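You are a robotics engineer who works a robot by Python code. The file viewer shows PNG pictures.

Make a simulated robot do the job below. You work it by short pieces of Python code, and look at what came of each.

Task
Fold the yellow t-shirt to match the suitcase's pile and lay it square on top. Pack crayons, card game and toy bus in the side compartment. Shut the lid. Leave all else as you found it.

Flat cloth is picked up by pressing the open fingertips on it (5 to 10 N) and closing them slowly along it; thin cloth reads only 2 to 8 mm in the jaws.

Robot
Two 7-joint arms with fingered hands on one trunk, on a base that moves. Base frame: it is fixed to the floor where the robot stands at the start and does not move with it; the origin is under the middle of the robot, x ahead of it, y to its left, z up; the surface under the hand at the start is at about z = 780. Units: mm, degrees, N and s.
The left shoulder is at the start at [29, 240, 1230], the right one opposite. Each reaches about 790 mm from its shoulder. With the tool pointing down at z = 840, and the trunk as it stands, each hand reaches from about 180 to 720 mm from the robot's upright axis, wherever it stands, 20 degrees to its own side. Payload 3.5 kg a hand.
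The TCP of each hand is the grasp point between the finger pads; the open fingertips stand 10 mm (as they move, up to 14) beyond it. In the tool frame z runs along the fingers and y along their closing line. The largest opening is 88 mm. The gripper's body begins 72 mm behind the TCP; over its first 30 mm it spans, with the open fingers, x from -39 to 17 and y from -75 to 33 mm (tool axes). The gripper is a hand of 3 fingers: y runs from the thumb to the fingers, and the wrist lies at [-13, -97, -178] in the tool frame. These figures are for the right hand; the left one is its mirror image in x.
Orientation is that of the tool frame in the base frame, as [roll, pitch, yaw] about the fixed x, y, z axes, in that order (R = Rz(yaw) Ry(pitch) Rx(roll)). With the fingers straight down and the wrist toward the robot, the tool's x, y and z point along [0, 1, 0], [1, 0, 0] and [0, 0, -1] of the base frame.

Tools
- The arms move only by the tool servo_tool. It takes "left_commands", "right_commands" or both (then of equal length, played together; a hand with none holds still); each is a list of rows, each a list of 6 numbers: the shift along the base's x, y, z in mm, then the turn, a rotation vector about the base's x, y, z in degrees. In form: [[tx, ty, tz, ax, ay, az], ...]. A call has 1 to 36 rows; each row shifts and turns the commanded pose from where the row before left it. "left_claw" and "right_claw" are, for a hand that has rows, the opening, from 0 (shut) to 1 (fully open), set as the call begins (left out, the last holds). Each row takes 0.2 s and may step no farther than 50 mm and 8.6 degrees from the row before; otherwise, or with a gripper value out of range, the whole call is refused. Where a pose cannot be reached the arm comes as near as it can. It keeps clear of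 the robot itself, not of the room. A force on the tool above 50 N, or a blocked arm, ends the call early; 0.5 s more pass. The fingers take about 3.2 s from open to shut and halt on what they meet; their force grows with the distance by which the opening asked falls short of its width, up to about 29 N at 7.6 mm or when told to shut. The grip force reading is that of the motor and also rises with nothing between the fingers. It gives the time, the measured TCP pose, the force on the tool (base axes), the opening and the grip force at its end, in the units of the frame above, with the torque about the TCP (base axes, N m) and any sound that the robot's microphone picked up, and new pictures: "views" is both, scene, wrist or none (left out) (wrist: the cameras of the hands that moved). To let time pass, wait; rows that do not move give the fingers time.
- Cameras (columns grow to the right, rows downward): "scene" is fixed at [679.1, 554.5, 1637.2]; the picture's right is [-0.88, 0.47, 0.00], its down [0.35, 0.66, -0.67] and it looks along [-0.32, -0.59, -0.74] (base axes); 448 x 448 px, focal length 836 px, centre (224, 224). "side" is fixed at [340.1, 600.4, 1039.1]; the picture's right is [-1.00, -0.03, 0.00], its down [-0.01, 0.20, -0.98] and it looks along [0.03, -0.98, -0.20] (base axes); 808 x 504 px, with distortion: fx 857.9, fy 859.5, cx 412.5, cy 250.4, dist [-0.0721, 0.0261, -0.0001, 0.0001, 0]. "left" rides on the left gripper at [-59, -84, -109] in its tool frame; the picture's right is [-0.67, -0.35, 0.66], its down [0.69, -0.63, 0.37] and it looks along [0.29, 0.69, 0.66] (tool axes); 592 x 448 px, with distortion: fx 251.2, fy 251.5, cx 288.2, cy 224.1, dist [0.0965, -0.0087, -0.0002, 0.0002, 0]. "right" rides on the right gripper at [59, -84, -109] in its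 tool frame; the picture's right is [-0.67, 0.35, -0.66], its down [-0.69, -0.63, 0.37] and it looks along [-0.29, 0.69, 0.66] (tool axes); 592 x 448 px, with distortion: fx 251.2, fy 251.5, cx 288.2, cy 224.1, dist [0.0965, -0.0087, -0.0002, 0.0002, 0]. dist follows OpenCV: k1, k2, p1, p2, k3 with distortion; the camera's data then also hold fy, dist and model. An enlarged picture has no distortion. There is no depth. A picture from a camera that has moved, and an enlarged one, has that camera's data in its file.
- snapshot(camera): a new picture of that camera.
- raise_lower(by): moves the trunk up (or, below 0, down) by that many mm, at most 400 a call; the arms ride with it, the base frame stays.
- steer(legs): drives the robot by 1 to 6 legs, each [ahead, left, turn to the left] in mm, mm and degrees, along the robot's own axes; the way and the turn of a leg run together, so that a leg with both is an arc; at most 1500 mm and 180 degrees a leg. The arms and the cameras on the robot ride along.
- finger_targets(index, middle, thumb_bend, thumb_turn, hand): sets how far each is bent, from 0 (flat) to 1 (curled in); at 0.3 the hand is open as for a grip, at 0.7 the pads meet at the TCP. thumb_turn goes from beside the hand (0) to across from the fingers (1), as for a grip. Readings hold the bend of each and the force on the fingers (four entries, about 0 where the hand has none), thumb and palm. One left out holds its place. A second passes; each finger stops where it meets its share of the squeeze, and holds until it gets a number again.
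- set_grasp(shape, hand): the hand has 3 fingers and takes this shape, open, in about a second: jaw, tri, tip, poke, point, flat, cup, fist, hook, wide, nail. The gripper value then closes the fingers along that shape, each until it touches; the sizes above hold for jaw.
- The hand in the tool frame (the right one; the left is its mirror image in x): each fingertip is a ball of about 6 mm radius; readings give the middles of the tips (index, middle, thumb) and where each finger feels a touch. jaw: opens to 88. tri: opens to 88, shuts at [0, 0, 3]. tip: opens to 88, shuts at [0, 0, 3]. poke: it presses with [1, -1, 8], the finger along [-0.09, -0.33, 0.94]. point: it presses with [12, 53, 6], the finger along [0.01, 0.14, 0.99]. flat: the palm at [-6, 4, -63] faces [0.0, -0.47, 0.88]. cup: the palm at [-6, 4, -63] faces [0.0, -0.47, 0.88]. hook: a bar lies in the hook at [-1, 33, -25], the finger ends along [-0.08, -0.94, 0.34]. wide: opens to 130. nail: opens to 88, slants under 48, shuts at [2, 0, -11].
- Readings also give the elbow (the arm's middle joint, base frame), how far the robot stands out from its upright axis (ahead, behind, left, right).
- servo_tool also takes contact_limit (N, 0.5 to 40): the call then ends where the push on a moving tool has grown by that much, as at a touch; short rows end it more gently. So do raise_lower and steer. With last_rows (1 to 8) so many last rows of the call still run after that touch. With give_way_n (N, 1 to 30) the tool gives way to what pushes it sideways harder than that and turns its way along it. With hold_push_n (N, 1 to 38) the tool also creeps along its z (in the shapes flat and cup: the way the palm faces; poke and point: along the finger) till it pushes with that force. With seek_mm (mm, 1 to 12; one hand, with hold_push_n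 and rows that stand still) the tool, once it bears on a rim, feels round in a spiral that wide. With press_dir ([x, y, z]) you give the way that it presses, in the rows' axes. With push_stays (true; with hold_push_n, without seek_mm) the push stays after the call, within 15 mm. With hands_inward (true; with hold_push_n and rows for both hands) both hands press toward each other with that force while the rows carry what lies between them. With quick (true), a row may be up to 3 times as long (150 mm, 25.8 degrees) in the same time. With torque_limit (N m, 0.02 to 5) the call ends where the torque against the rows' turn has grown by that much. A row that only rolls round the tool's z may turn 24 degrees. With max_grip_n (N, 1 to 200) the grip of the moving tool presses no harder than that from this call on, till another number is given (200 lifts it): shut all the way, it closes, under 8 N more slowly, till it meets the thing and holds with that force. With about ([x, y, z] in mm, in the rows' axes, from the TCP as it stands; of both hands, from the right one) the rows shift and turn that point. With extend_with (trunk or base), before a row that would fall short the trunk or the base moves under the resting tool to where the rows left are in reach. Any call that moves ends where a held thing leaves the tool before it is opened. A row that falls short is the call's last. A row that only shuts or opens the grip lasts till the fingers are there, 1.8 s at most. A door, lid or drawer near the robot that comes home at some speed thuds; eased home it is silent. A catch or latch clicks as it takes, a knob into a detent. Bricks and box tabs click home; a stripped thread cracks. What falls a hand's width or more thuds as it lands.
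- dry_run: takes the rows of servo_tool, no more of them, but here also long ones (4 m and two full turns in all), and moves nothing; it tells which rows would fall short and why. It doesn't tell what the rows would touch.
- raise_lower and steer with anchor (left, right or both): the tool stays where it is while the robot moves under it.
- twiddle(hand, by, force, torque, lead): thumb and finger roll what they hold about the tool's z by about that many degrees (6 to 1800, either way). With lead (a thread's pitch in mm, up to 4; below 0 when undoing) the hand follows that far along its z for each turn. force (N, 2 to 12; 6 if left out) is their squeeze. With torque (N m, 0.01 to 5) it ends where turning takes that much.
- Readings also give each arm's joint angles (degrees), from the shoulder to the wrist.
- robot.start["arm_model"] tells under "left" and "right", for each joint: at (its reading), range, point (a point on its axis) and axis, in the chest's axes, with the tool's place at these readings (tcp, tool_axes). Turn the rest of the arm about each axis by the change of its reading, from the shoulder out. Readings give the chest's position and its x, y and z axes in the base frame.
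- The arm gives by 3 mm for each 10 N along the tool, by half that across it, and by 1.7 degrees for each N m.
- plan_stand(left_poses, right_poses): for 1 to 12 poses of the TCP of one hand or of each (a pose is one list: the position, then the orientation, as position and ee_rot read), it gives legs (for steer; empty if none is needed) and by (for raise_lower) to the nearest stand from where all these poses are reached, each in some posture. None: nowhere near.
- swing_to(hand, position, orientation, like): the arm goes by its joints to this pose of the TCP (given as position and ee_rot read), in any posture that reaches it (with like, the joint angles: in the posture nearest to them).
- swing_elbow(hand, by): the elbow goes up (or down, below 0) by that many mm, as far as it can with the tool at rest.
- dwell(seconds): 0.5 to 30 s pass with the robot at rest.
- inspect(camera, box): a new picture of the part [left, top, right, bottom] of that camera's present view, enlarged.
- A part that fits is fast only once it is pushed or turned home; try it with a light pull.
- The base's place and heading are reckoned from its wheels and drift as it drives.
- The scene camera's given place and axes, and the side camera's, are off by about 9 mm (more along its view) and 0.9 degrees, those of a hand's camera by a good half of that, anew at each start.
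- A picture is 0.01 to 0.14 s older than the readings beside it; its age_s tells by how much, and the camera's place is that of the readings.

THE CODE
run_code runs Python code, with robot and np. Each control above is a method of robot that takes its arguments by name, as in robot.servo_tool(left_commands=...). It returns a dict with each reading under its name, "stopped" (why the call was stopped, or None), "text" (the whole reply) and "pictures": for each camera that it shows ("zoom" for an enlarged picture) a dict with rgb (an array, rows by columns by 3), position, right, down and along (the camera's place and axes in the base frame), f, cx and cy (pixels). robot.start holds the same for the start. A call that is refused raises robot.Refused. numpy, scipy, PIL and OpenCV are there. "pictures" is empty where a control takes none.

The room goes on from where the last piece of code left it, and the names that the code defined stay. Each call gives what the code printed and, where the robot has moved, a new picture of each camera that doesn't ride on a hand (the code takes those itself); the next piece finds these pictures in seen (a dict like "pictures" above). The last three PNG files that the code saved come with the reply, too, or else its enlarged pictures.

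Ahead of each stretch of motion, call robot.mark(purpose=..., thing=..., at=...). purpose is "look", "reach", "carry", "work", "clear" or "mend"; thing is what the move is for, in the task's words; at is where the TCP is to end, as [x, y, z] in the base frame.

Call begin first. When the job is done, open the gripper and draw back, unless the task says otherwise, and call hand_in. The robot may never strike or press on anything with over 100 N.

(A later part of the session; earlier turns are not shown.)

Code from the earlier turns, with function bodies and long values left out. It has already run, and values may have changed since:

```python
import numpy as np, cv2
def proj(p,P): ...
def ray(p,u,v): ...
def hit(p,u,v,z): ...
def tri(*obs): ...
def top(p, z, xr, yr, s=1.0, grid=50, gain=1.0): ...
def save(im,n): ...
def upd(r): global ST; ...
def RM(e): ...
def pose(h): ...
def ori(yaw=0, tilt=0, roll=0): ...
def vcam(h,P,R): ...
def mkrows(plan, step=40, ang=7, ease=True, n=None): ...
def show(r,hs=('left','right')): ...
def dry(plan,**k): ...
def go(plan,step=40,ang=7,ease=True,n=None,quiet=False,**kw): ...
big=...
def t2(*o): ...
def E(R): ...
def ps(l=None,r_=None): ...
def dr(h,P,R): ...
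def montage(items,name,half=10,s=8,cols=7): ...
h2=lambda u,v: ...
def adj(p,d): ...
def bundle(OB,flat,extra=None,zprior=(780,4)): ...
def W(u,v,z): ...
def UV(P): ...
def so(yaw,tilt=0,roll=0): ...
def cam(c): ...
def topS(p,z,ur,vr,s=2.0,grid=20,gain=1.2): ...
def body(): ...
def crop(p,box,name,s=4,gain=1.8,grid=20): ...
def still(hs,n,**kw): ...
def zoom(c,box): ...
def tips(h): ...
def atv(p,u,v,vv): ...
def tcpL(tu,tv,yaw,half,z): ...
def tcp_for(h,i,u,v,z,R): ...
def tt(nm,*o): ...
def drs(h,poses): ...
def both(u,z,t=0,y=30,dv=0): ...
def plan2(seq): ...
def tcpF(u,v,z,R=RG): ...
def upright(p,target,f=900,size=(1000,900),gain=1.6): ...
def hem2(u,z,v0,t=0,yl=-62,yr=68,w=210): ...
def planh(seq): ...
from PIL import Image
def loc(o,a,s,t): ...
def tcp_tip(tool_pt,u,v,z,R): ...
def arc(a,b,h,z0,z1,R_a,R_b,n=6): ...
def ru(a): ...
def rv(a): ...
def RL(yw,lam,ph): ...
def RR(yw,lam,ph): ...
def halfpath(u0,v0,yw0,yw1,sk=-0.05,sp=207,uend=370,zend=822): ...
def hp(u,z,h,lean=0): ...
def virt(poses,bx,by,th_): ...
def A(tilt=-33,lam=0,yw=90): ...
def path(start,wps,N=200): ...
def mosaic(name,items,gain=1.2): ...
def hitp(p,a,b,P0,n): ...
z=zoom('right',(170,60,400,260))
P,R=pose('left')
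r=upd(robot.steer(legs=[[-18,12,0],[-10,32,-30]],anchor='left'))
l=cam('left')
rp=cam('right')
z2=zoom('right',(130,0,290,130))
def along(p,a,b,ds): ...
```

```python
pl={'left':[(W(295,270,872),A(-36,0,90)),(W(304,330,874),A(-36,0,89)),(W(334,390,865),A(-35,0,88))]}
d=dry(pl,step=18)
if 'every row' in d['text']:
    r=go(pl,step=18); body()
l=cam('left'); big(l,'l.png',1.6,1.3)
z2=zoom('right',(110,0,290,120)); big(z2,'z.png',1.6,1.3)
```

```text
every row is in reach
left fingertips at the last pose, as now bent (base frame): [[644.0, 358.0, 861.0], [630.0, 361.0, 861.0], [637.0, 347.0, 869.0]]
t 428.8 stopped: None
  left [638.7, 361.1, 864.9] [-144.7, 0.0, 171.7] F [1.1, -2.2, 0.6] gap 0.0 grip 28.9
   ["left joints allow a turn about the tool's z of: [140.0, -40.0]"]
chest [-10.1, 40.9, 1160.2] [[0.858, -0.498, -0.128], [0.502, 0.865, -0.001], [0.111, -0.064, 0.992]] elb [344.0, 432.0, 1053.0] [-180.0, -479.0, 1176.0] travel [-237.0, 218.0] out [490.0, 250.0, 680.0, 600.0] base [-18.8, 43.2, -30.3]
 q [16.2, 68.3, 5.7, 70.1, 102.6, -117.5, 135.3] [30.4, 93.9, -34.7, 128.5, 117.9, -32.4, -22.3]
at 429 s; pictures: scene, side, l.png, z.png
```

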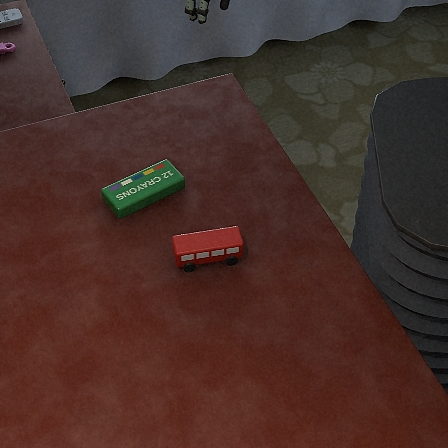

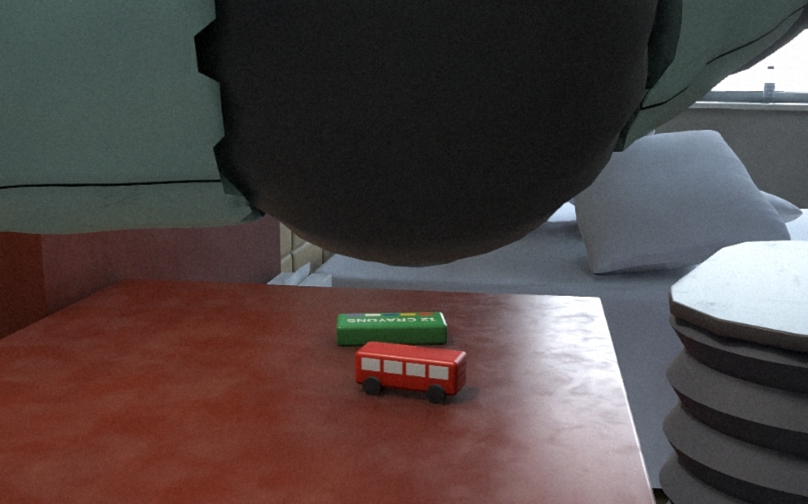

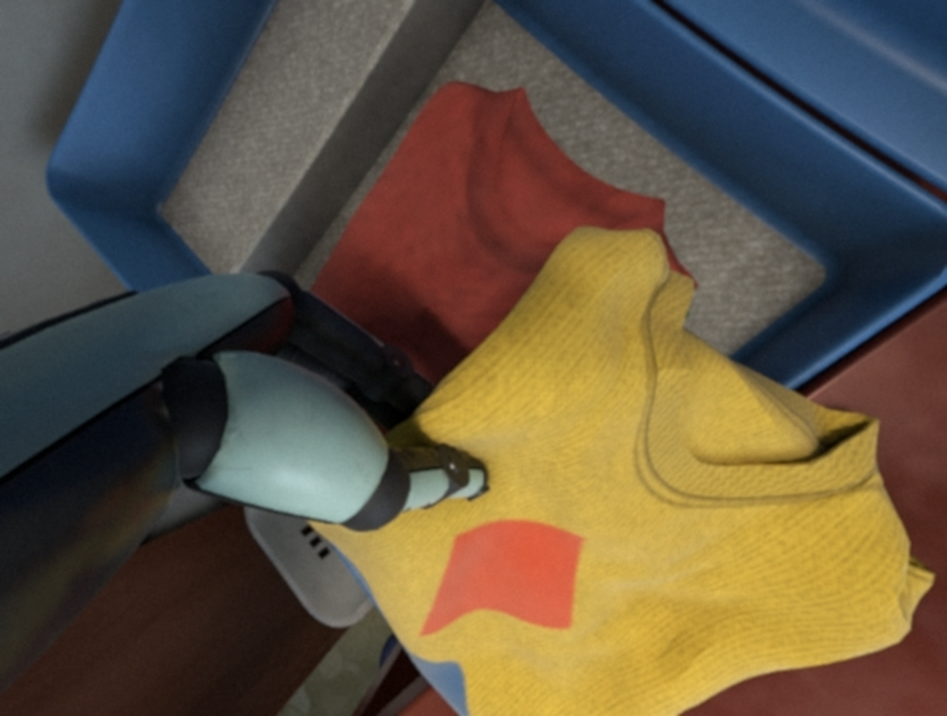

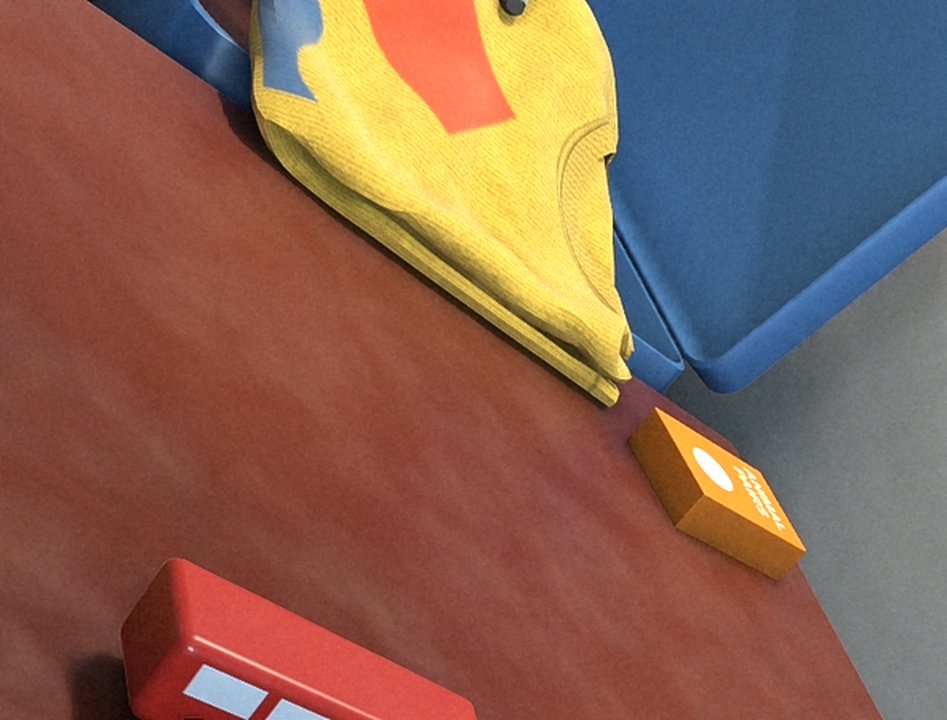

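```python
L1=l
Image.fromarray(topS(z2,783,(160,520),(140,420),2.4,20,1.4)).save('a.png')
Image.fromarray(topS(l,777,(180,560),(280,700),2.4,20,1.7)).save('b.png')
Image.fromarray(topS(l,725,(180,580),(280,780),2.2,20,1.7)).save('c.png')
```

```text
at 429 s; pictures: a.png, b.png, c.png
```

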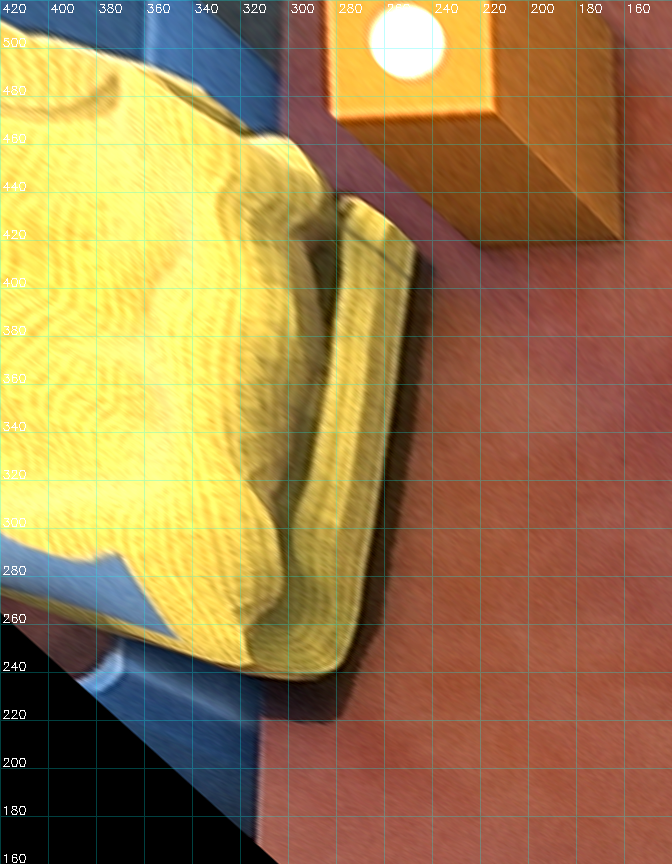

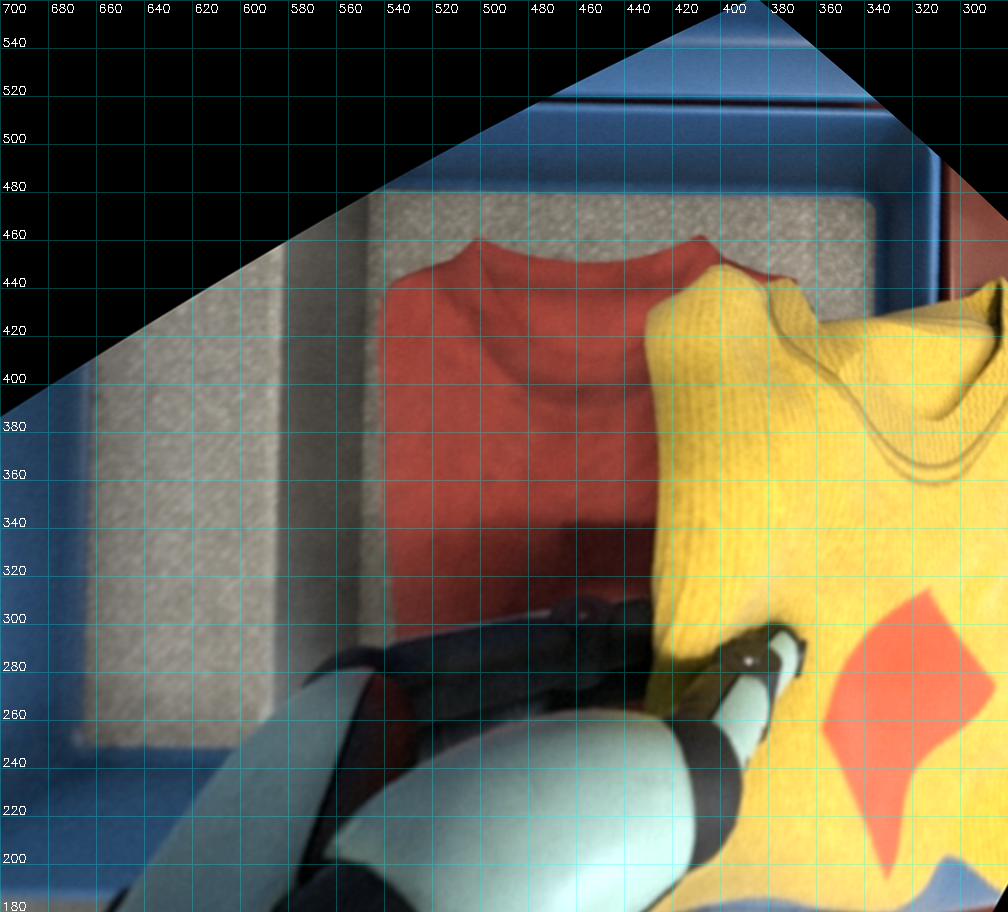

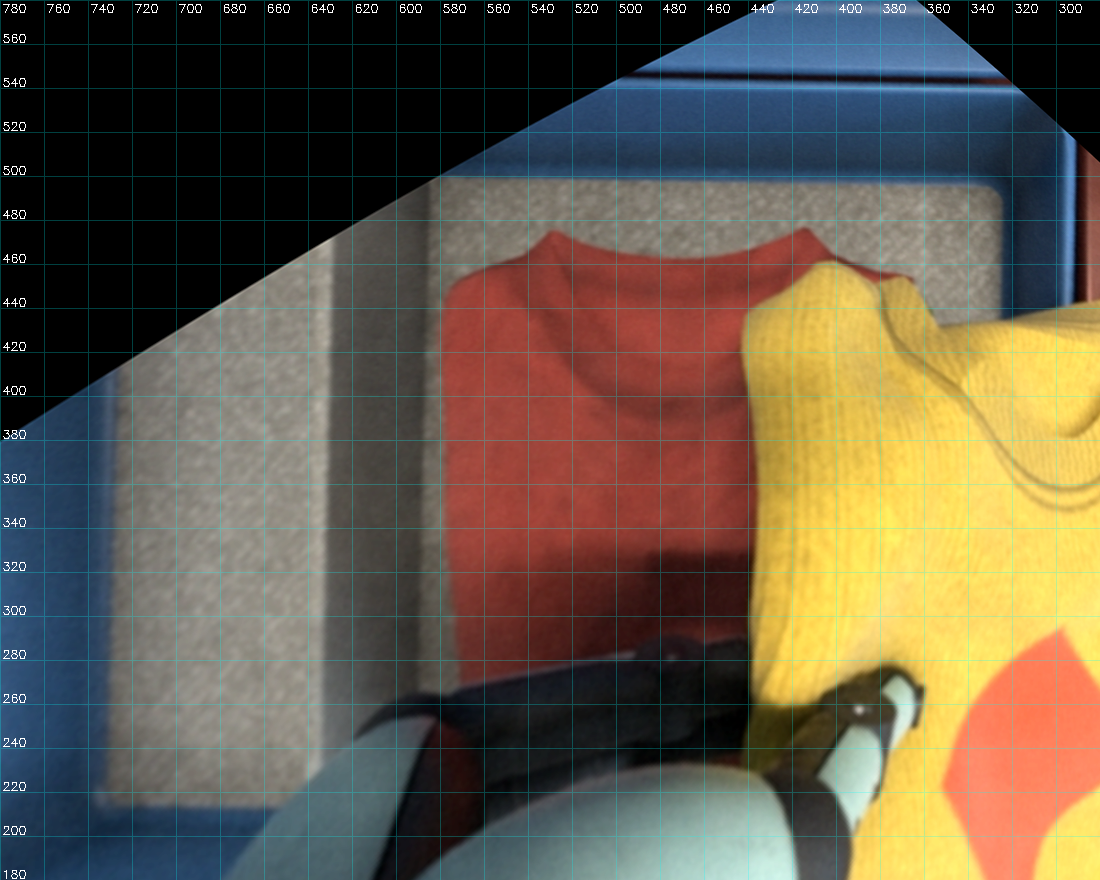

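```python
pl={'left':[(W(355,425,858),A(-35,0,90)),(W(356,465,850),A(-34,0,92))]}
d=dry(pl,step=16)
if 'every row' in d['text']:
    r=go(pl,step=16); body()
l=cam('left'); big(l,'l.png',1.6,1.4)
z2=zoom('right',(110,0,290,120)); big(z2,'z.png',1.6,1.3)
Image.fromarray(topS(l,810,(180,560),(280,700),2.4,20,1.5)).save('b.png')
```

```text
every row is in reach
left fingertips at the last pose, as now bent (base frame): [[675.0, 430.0, 846.0], [661.0, 431.0, 847.0], [668.0, 418.0, 854.0]]
t 431.5 stopped: None
  left [669.9, 430.8, 850.4] [-146.3, 0.2, 175.5] F [1.8, -1.7, -0.3] gap 0.0 grip 28.9
   ["left joints allow a turn about the tool's z of: [100.0, -10.0]"]
chest [-10.1, 40.9, 1160.2] [[0.858, -0.498, -0.128], [0.502, 0.865, -0.001], [0.111, -0.064, 0.992]] elb [372.0, 407.0, 1063.0] [-180.0, -479.0, 1176.0] travel [-237.0, 218.0] out [480.0, 250.0, 750.0, 600.0] base [-18.8, 43.2, -30.3]
 q [26.9, 67.7, 3.6, 45.5, 91.9, -110.1, 117.3] [30.4, 93.9, -34.7, 128.5, 117.9, -32.4, -22.3]
at 432 s; pictures: scene, side, l.png, z.png, b.png
```

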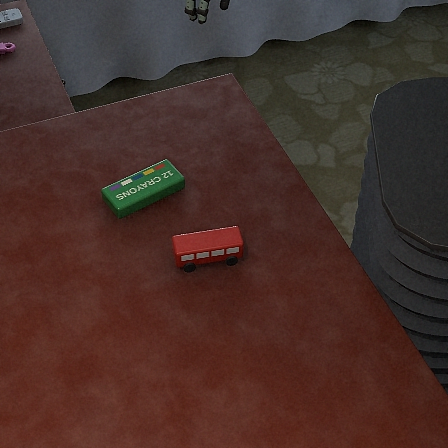

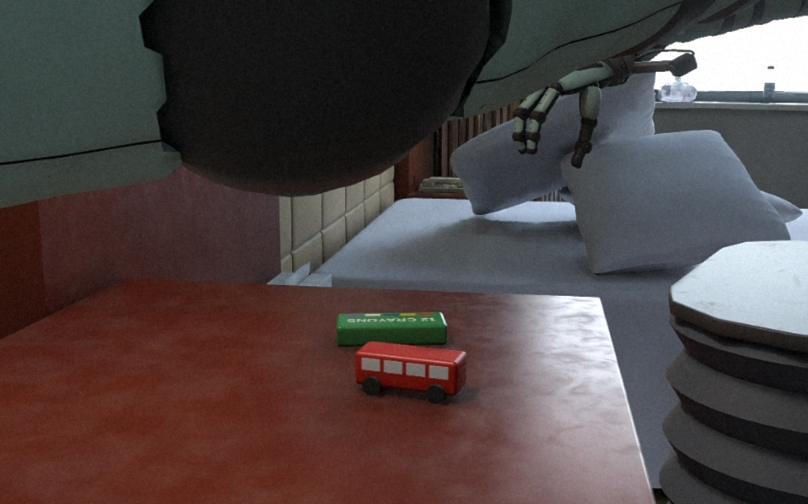

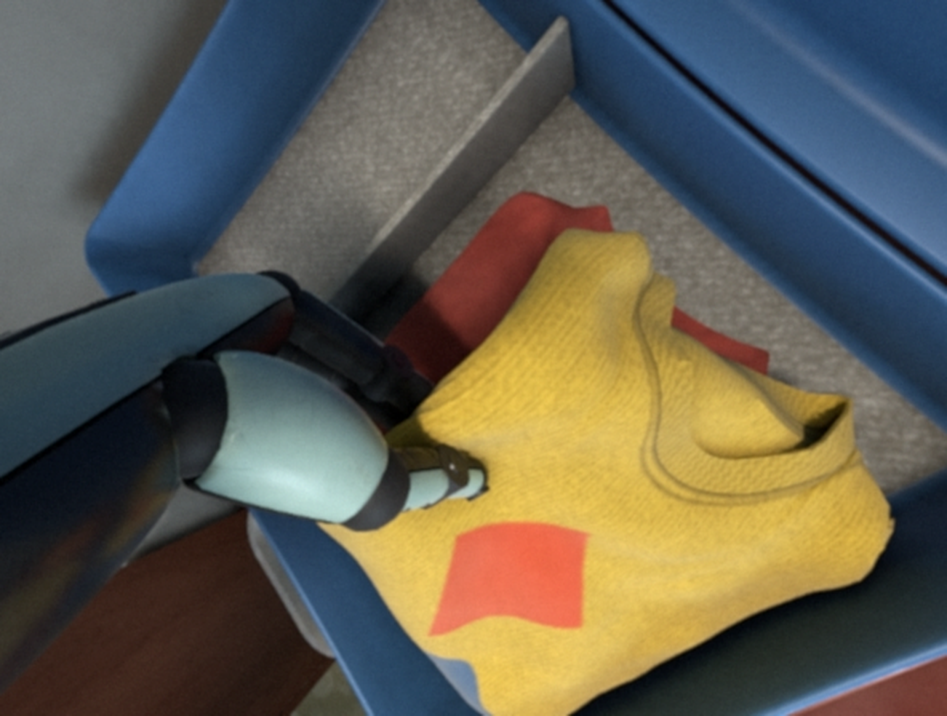

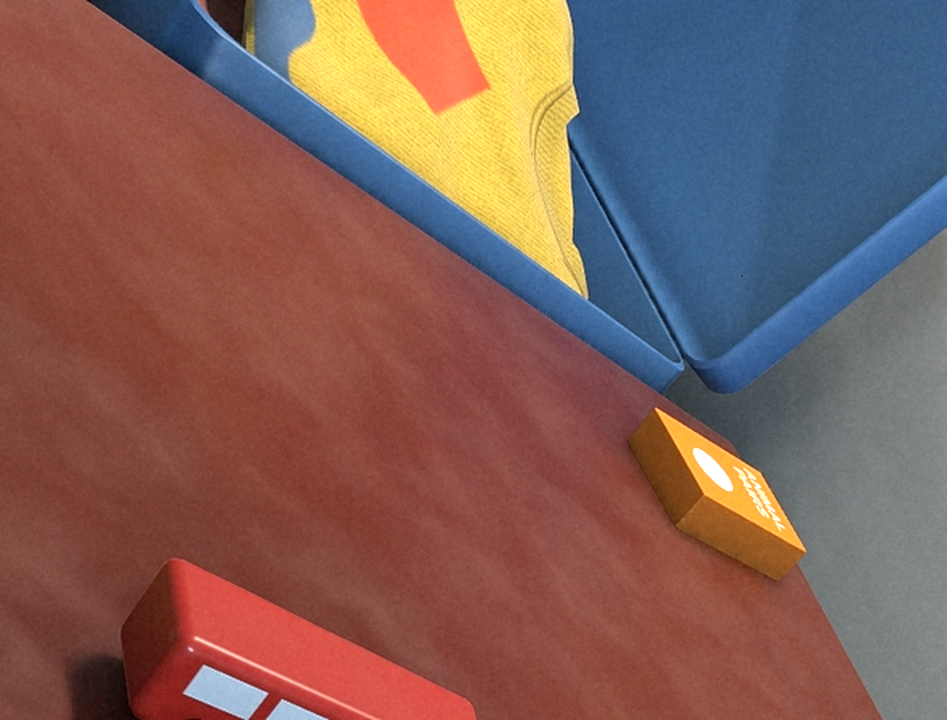

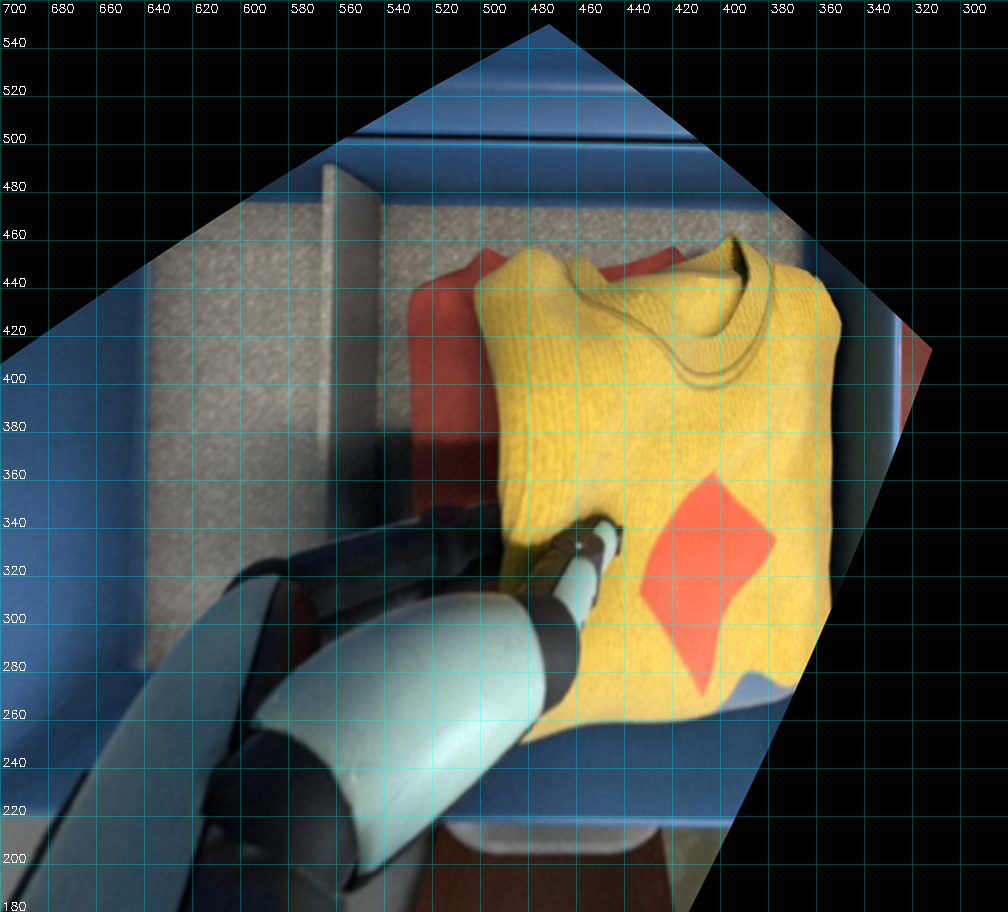

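```python
L2=l
pl={'left':[(W(353,495,846),A(-34,0,91)),(W(352,510,826),A(-34,0,90))]}
d=dry(pl,step=14)
if 'every row' in d['text']:
    r=go(pl,step=14); body()
l=cam('left'); big(l,'l.png',1.6,1.4)
Image.fromarray(topS(l,795,(180,560),(280,700),2.4,20,1.5)).save('b.png')
```

```text
every row is in reach
left fingertips at the last pose, as now bent (base frame): [[676.0, 476.0, 821.0], [661.0, 478.0, 822.0], [668.0, 464.0, 830.0]]
t 433.0 stopped: None
  left [669.9, 477.3, 825.8] [-145.5, -0.1, 173.6] F [-0.7, -1.7, 0.2] gap 0.0 grip 28.9
   ["left joints allow a turn about the tool's z of: [80.0, 0.0]"]
chest [-9.5, 40.5, 1159.3] [[0.858, -0.497, -0.13], [0.501, 0.865, -0.001], [0.112, -0.064, 0.992]] elb [411.0, 366.0, 1091.0] [-180.0, -479.0, 1176.0] travel [-237.0, 218.0] out [460.0, 250.0, 790.0, 600.0] base [-18.8, 43.2, -30.3]
 q [44.0, 66.6, -0.3, 12.2, 78.7, -95.7, 88.9] [30.4, 94.1, -34.6, 128.6, 118.0, -32.3, -22.2]
at 433 s; pictures: scene, side, l.png, b.png
```

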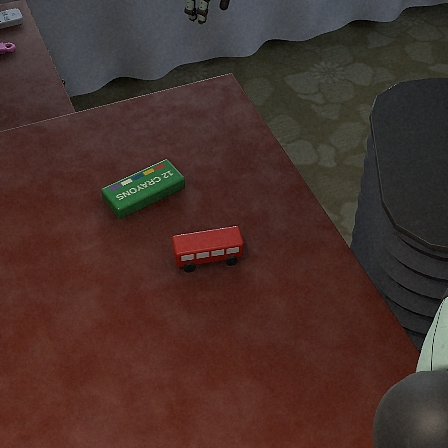

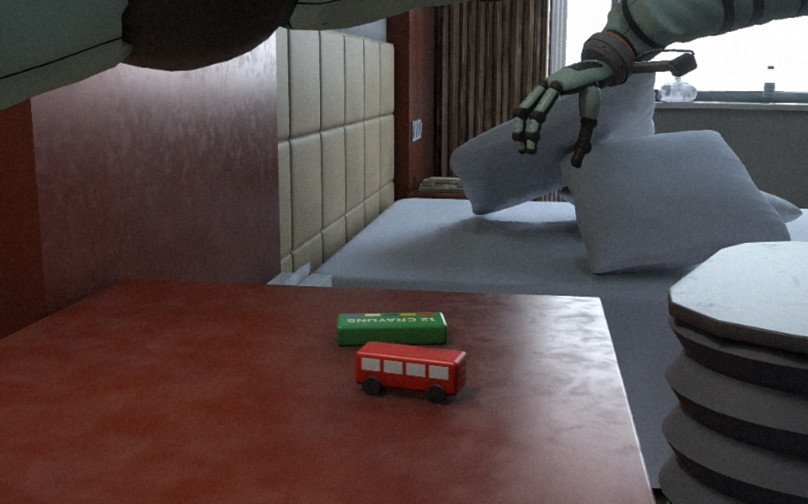

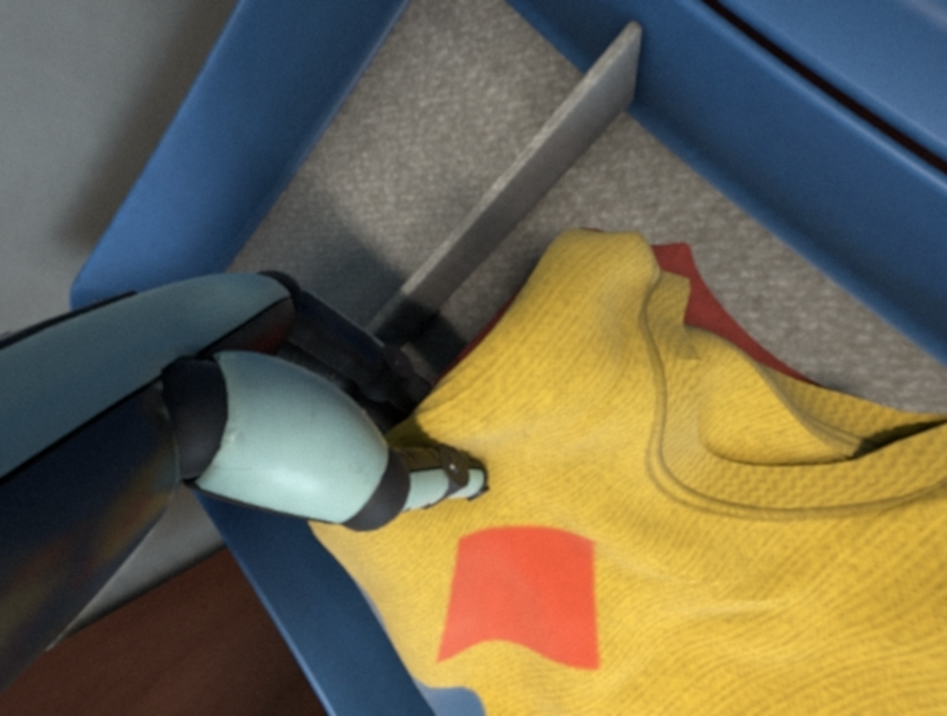

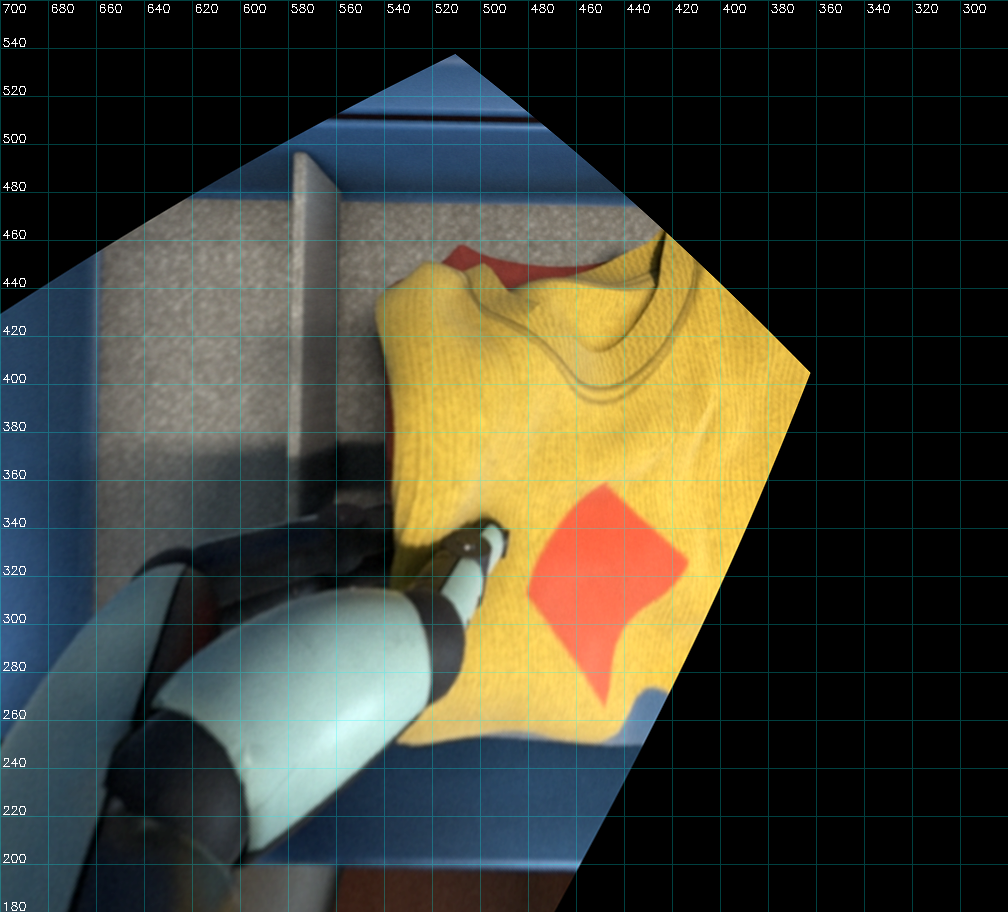

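```python
pl={'left':[(W(348,510,815),A(-32,0,90))]}
d=dry(pl,step=8)
if 'every row' in d['text']:
    r=go(pl,step=8,quiet=True)
    robot.mark(purpose='clear',thing='yellow t-shirt',at=W(345,520,900).round().tolist())
    r=go({'left':[(W(348,516,820),A(-24,0,90))]},n=6,left_claw=0.8); body(); print(tips('left'))
l=cam('left'); big(l,'l.png',1.6,1.4)
Image.fromarray(topS(l,795,(180,560),(280,700),2.4,20,1.5)).save('b.png')
```

```text
every row is in reach
left fingertips at the last pose, as now bent (base frame): [[672.0, 478.0, 810.0], [657.0, 479.0, 811.0], [665.0, 465.0, 818.0]]
t 435.5 stopped: None
  left [666.8, 483.6, 820.6] [-155.9, -0.3, 173.5] F [1.6, -0.9, -0.3] gap 68.9 grip 0.0
   ["left joints allow a turn about the tool's z of: [90.0, -10.0]"]
chest [-10.1, 40.9, 1160.2] [[0.858, -0.498, -0.128], [0.502, 0.865, -0.001], [0.111, -0.064, 0.992]] elb [374.0, 404.0, 1061.0] [-180.0, -479.0, 1176.0] travel [-237.0, 218.0] out [470.0, 250.0, 790.0, 600.0] base [-18.8, 43.2, -30.3]
 q [27.6, 67.4, -0.8, 38.3, 80.0, -99.1, 106.9] [30.4, 93.9, -34.7, 128.5, 117.9, -32.4, -22.3]
[[352.7, 552.2, 800.5], [337.4, 551.5, 801.3], [348.3, 476.9, 835.6]]
at 436 s; pictures: scene, side, l.png, b.png
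```

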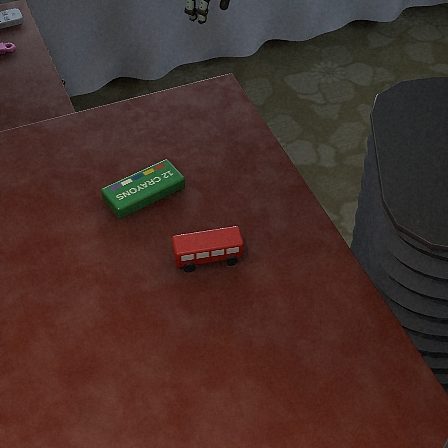

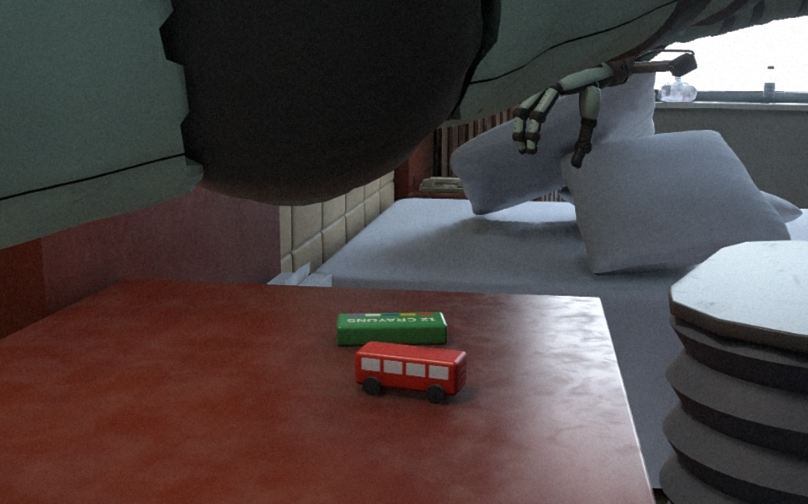

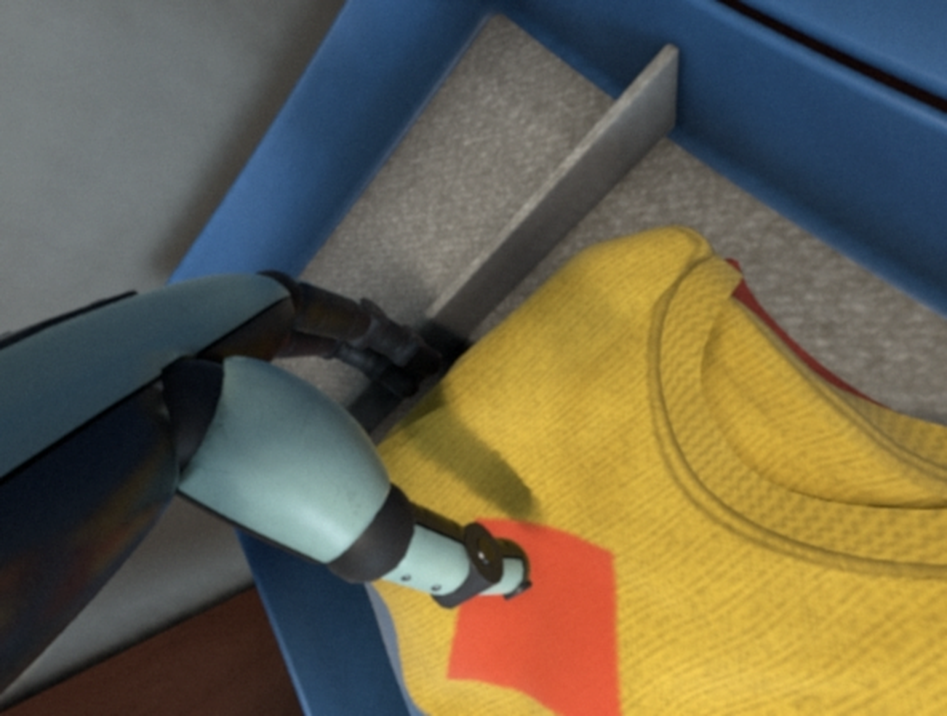

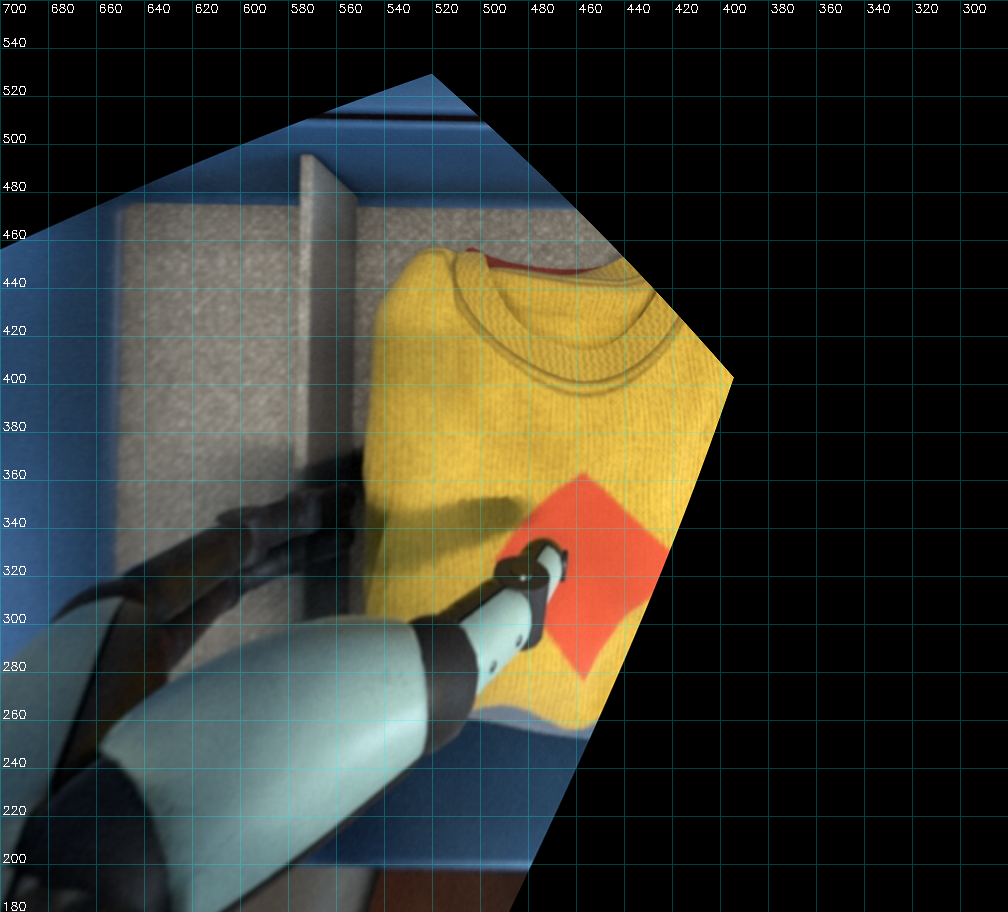

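```python
pts=np.array([W(240,360,800),W(240,550,800),W(465,550,800),W(465,360,800)])
for P_,R_ in [(W(320,470,920),so(70,-12)),(W(300,450,930),so(55,-8)),(W(290,430,940),so(40,-5)),(W(270,420,940),so(20,0))]:
    c=vcam('left',P_,R_); print(UV(c['position']),c['position'][2].round(),proj(c,pts).round().tolist())
```

```text
[354.8 395.1] 1045.0 [[457.0, 486.0], [273.0, 303.0], [368.0, 126.0], [666.0, 176.0]]
[309.3 361.6] 1051.0 [[490.0, 430.0], [281.0, 312.0], [333.0, 139.0], [556.0, 117.0]]
[271.3 338.2] 1057.0 [[489.0, 384.0], [283.0, 333.0], [302.0, 169.0], [460.0, 119.0]]
[211.7 336.7] 1050.0 [[489.0, 332.0], [290.0, 367.0], [276.0, 208.0], [387.0, 136.0]]
at 436 s; pictures: none, as the robot has not moved
```

```python
r=go({'left':[(W(346,522,850),A(-22,0,90)),(W(305,470,930),so(60,-10))]},step=35); body()
l=cam('left'); L3=l; big(l,'l.png',1.6,1.4)
Image.fromarray(topS(l,795,(180,560),(280,700),2.4,20,1.4)).save('b.png')
```

```text
t 437.5 stopped: None
  left [618.4, 443.3, 929.9] [-170.4, 0.1, 143.4] F [1.1, -0.7, 1.2] gap 68.9 grip 0.0
   ["left joints allow a turn about the tool's z of: [130.0, -50.0]"]
chest [-10.5, 41.1, 1160.2] [[0.858, -0.498, -0.128], [0.502, 0.865, -0.001], [0.111, -0.064, 0.992]] elb [294.0, 488.0, 1114.0] [-180.0, -479.0, 1176.0] travel [-237.0, 218.0] out [440.0, 250.0, 730.0, 600.0] base [-18.8, 43.2, -30.3]
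 q [-7.9, 80.7, 18.1, 88.8, 87.6, -104.7, 110.3] [30.5, 93.8, -34.8, 128.4, 117.9, -32.5, -22.2]
at 437 s; pictures: scene, side, l.png, b.png
```

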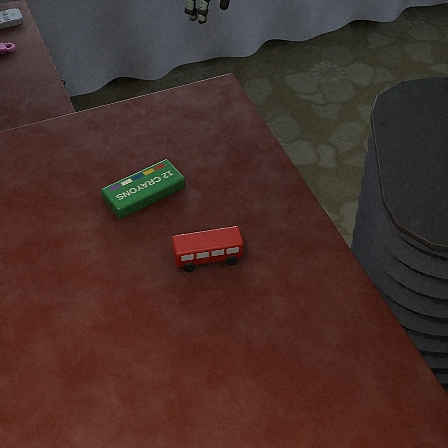

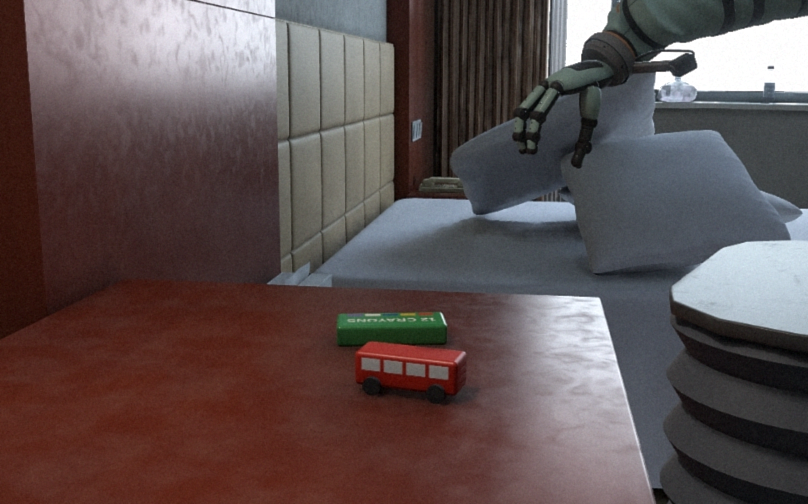

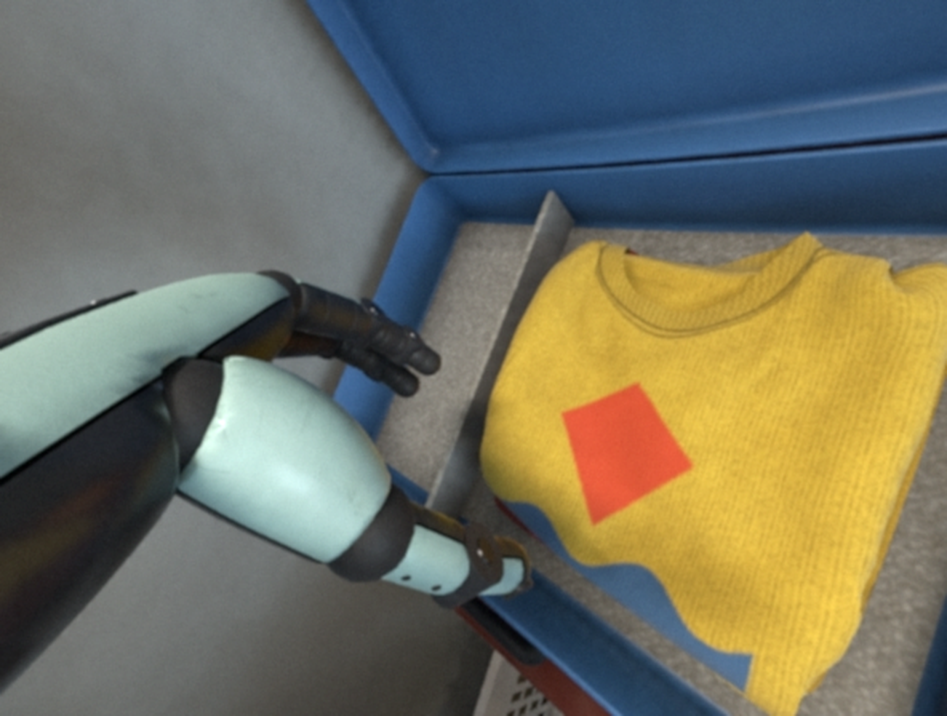

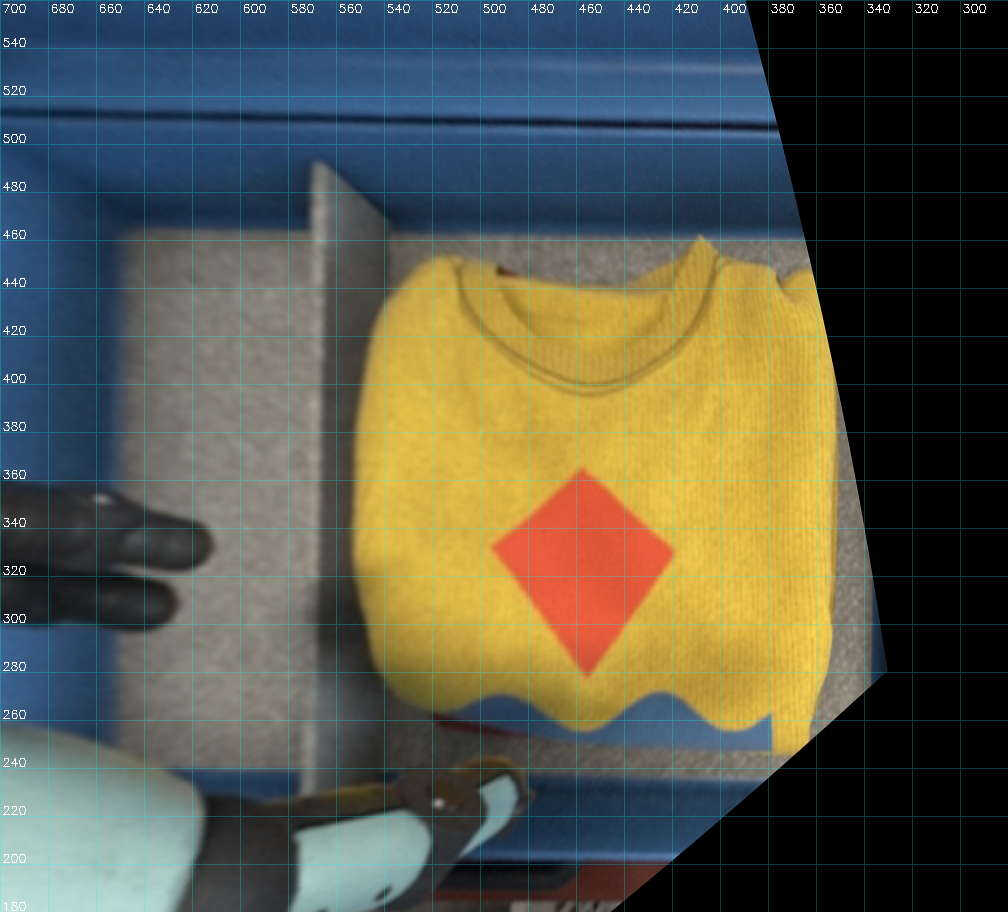

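```python
def t3(nm,*o):
    X,res=tri(*[(p,a/1.6,b/1.6) for p,a,b in o]); print(nm,UV(X),X[2],res); return X
t3('div top back',(L2,563,17),(L3,553,191))
t3('div foot back',(L2,570,95),(L3,574,226))
t3('floor FL',(L1,160,208),(L2,196,266))
zz=zoom('left',(180,60,420,330)); big(zz,'z.png',2,1.5)
Image.fromarray(topS(L3,809,(160,560),(500,780),2.4,20,1.6)).save('b.png')
Image.fromarray(topS(L1,809,(160,560),(500,780),2.4,20,1.6)).save('c.png')
```

```text
div top back [508.2 586.3] 769.0 [2.4, 2.4]
div foot back [501.6 581.2] 722.6 [1.1, 1.1]
floor FL [226.1 718.1] 736.5 [0.0, 0.0]
at 437 s; pictures: z.png, b.png, c.png
```

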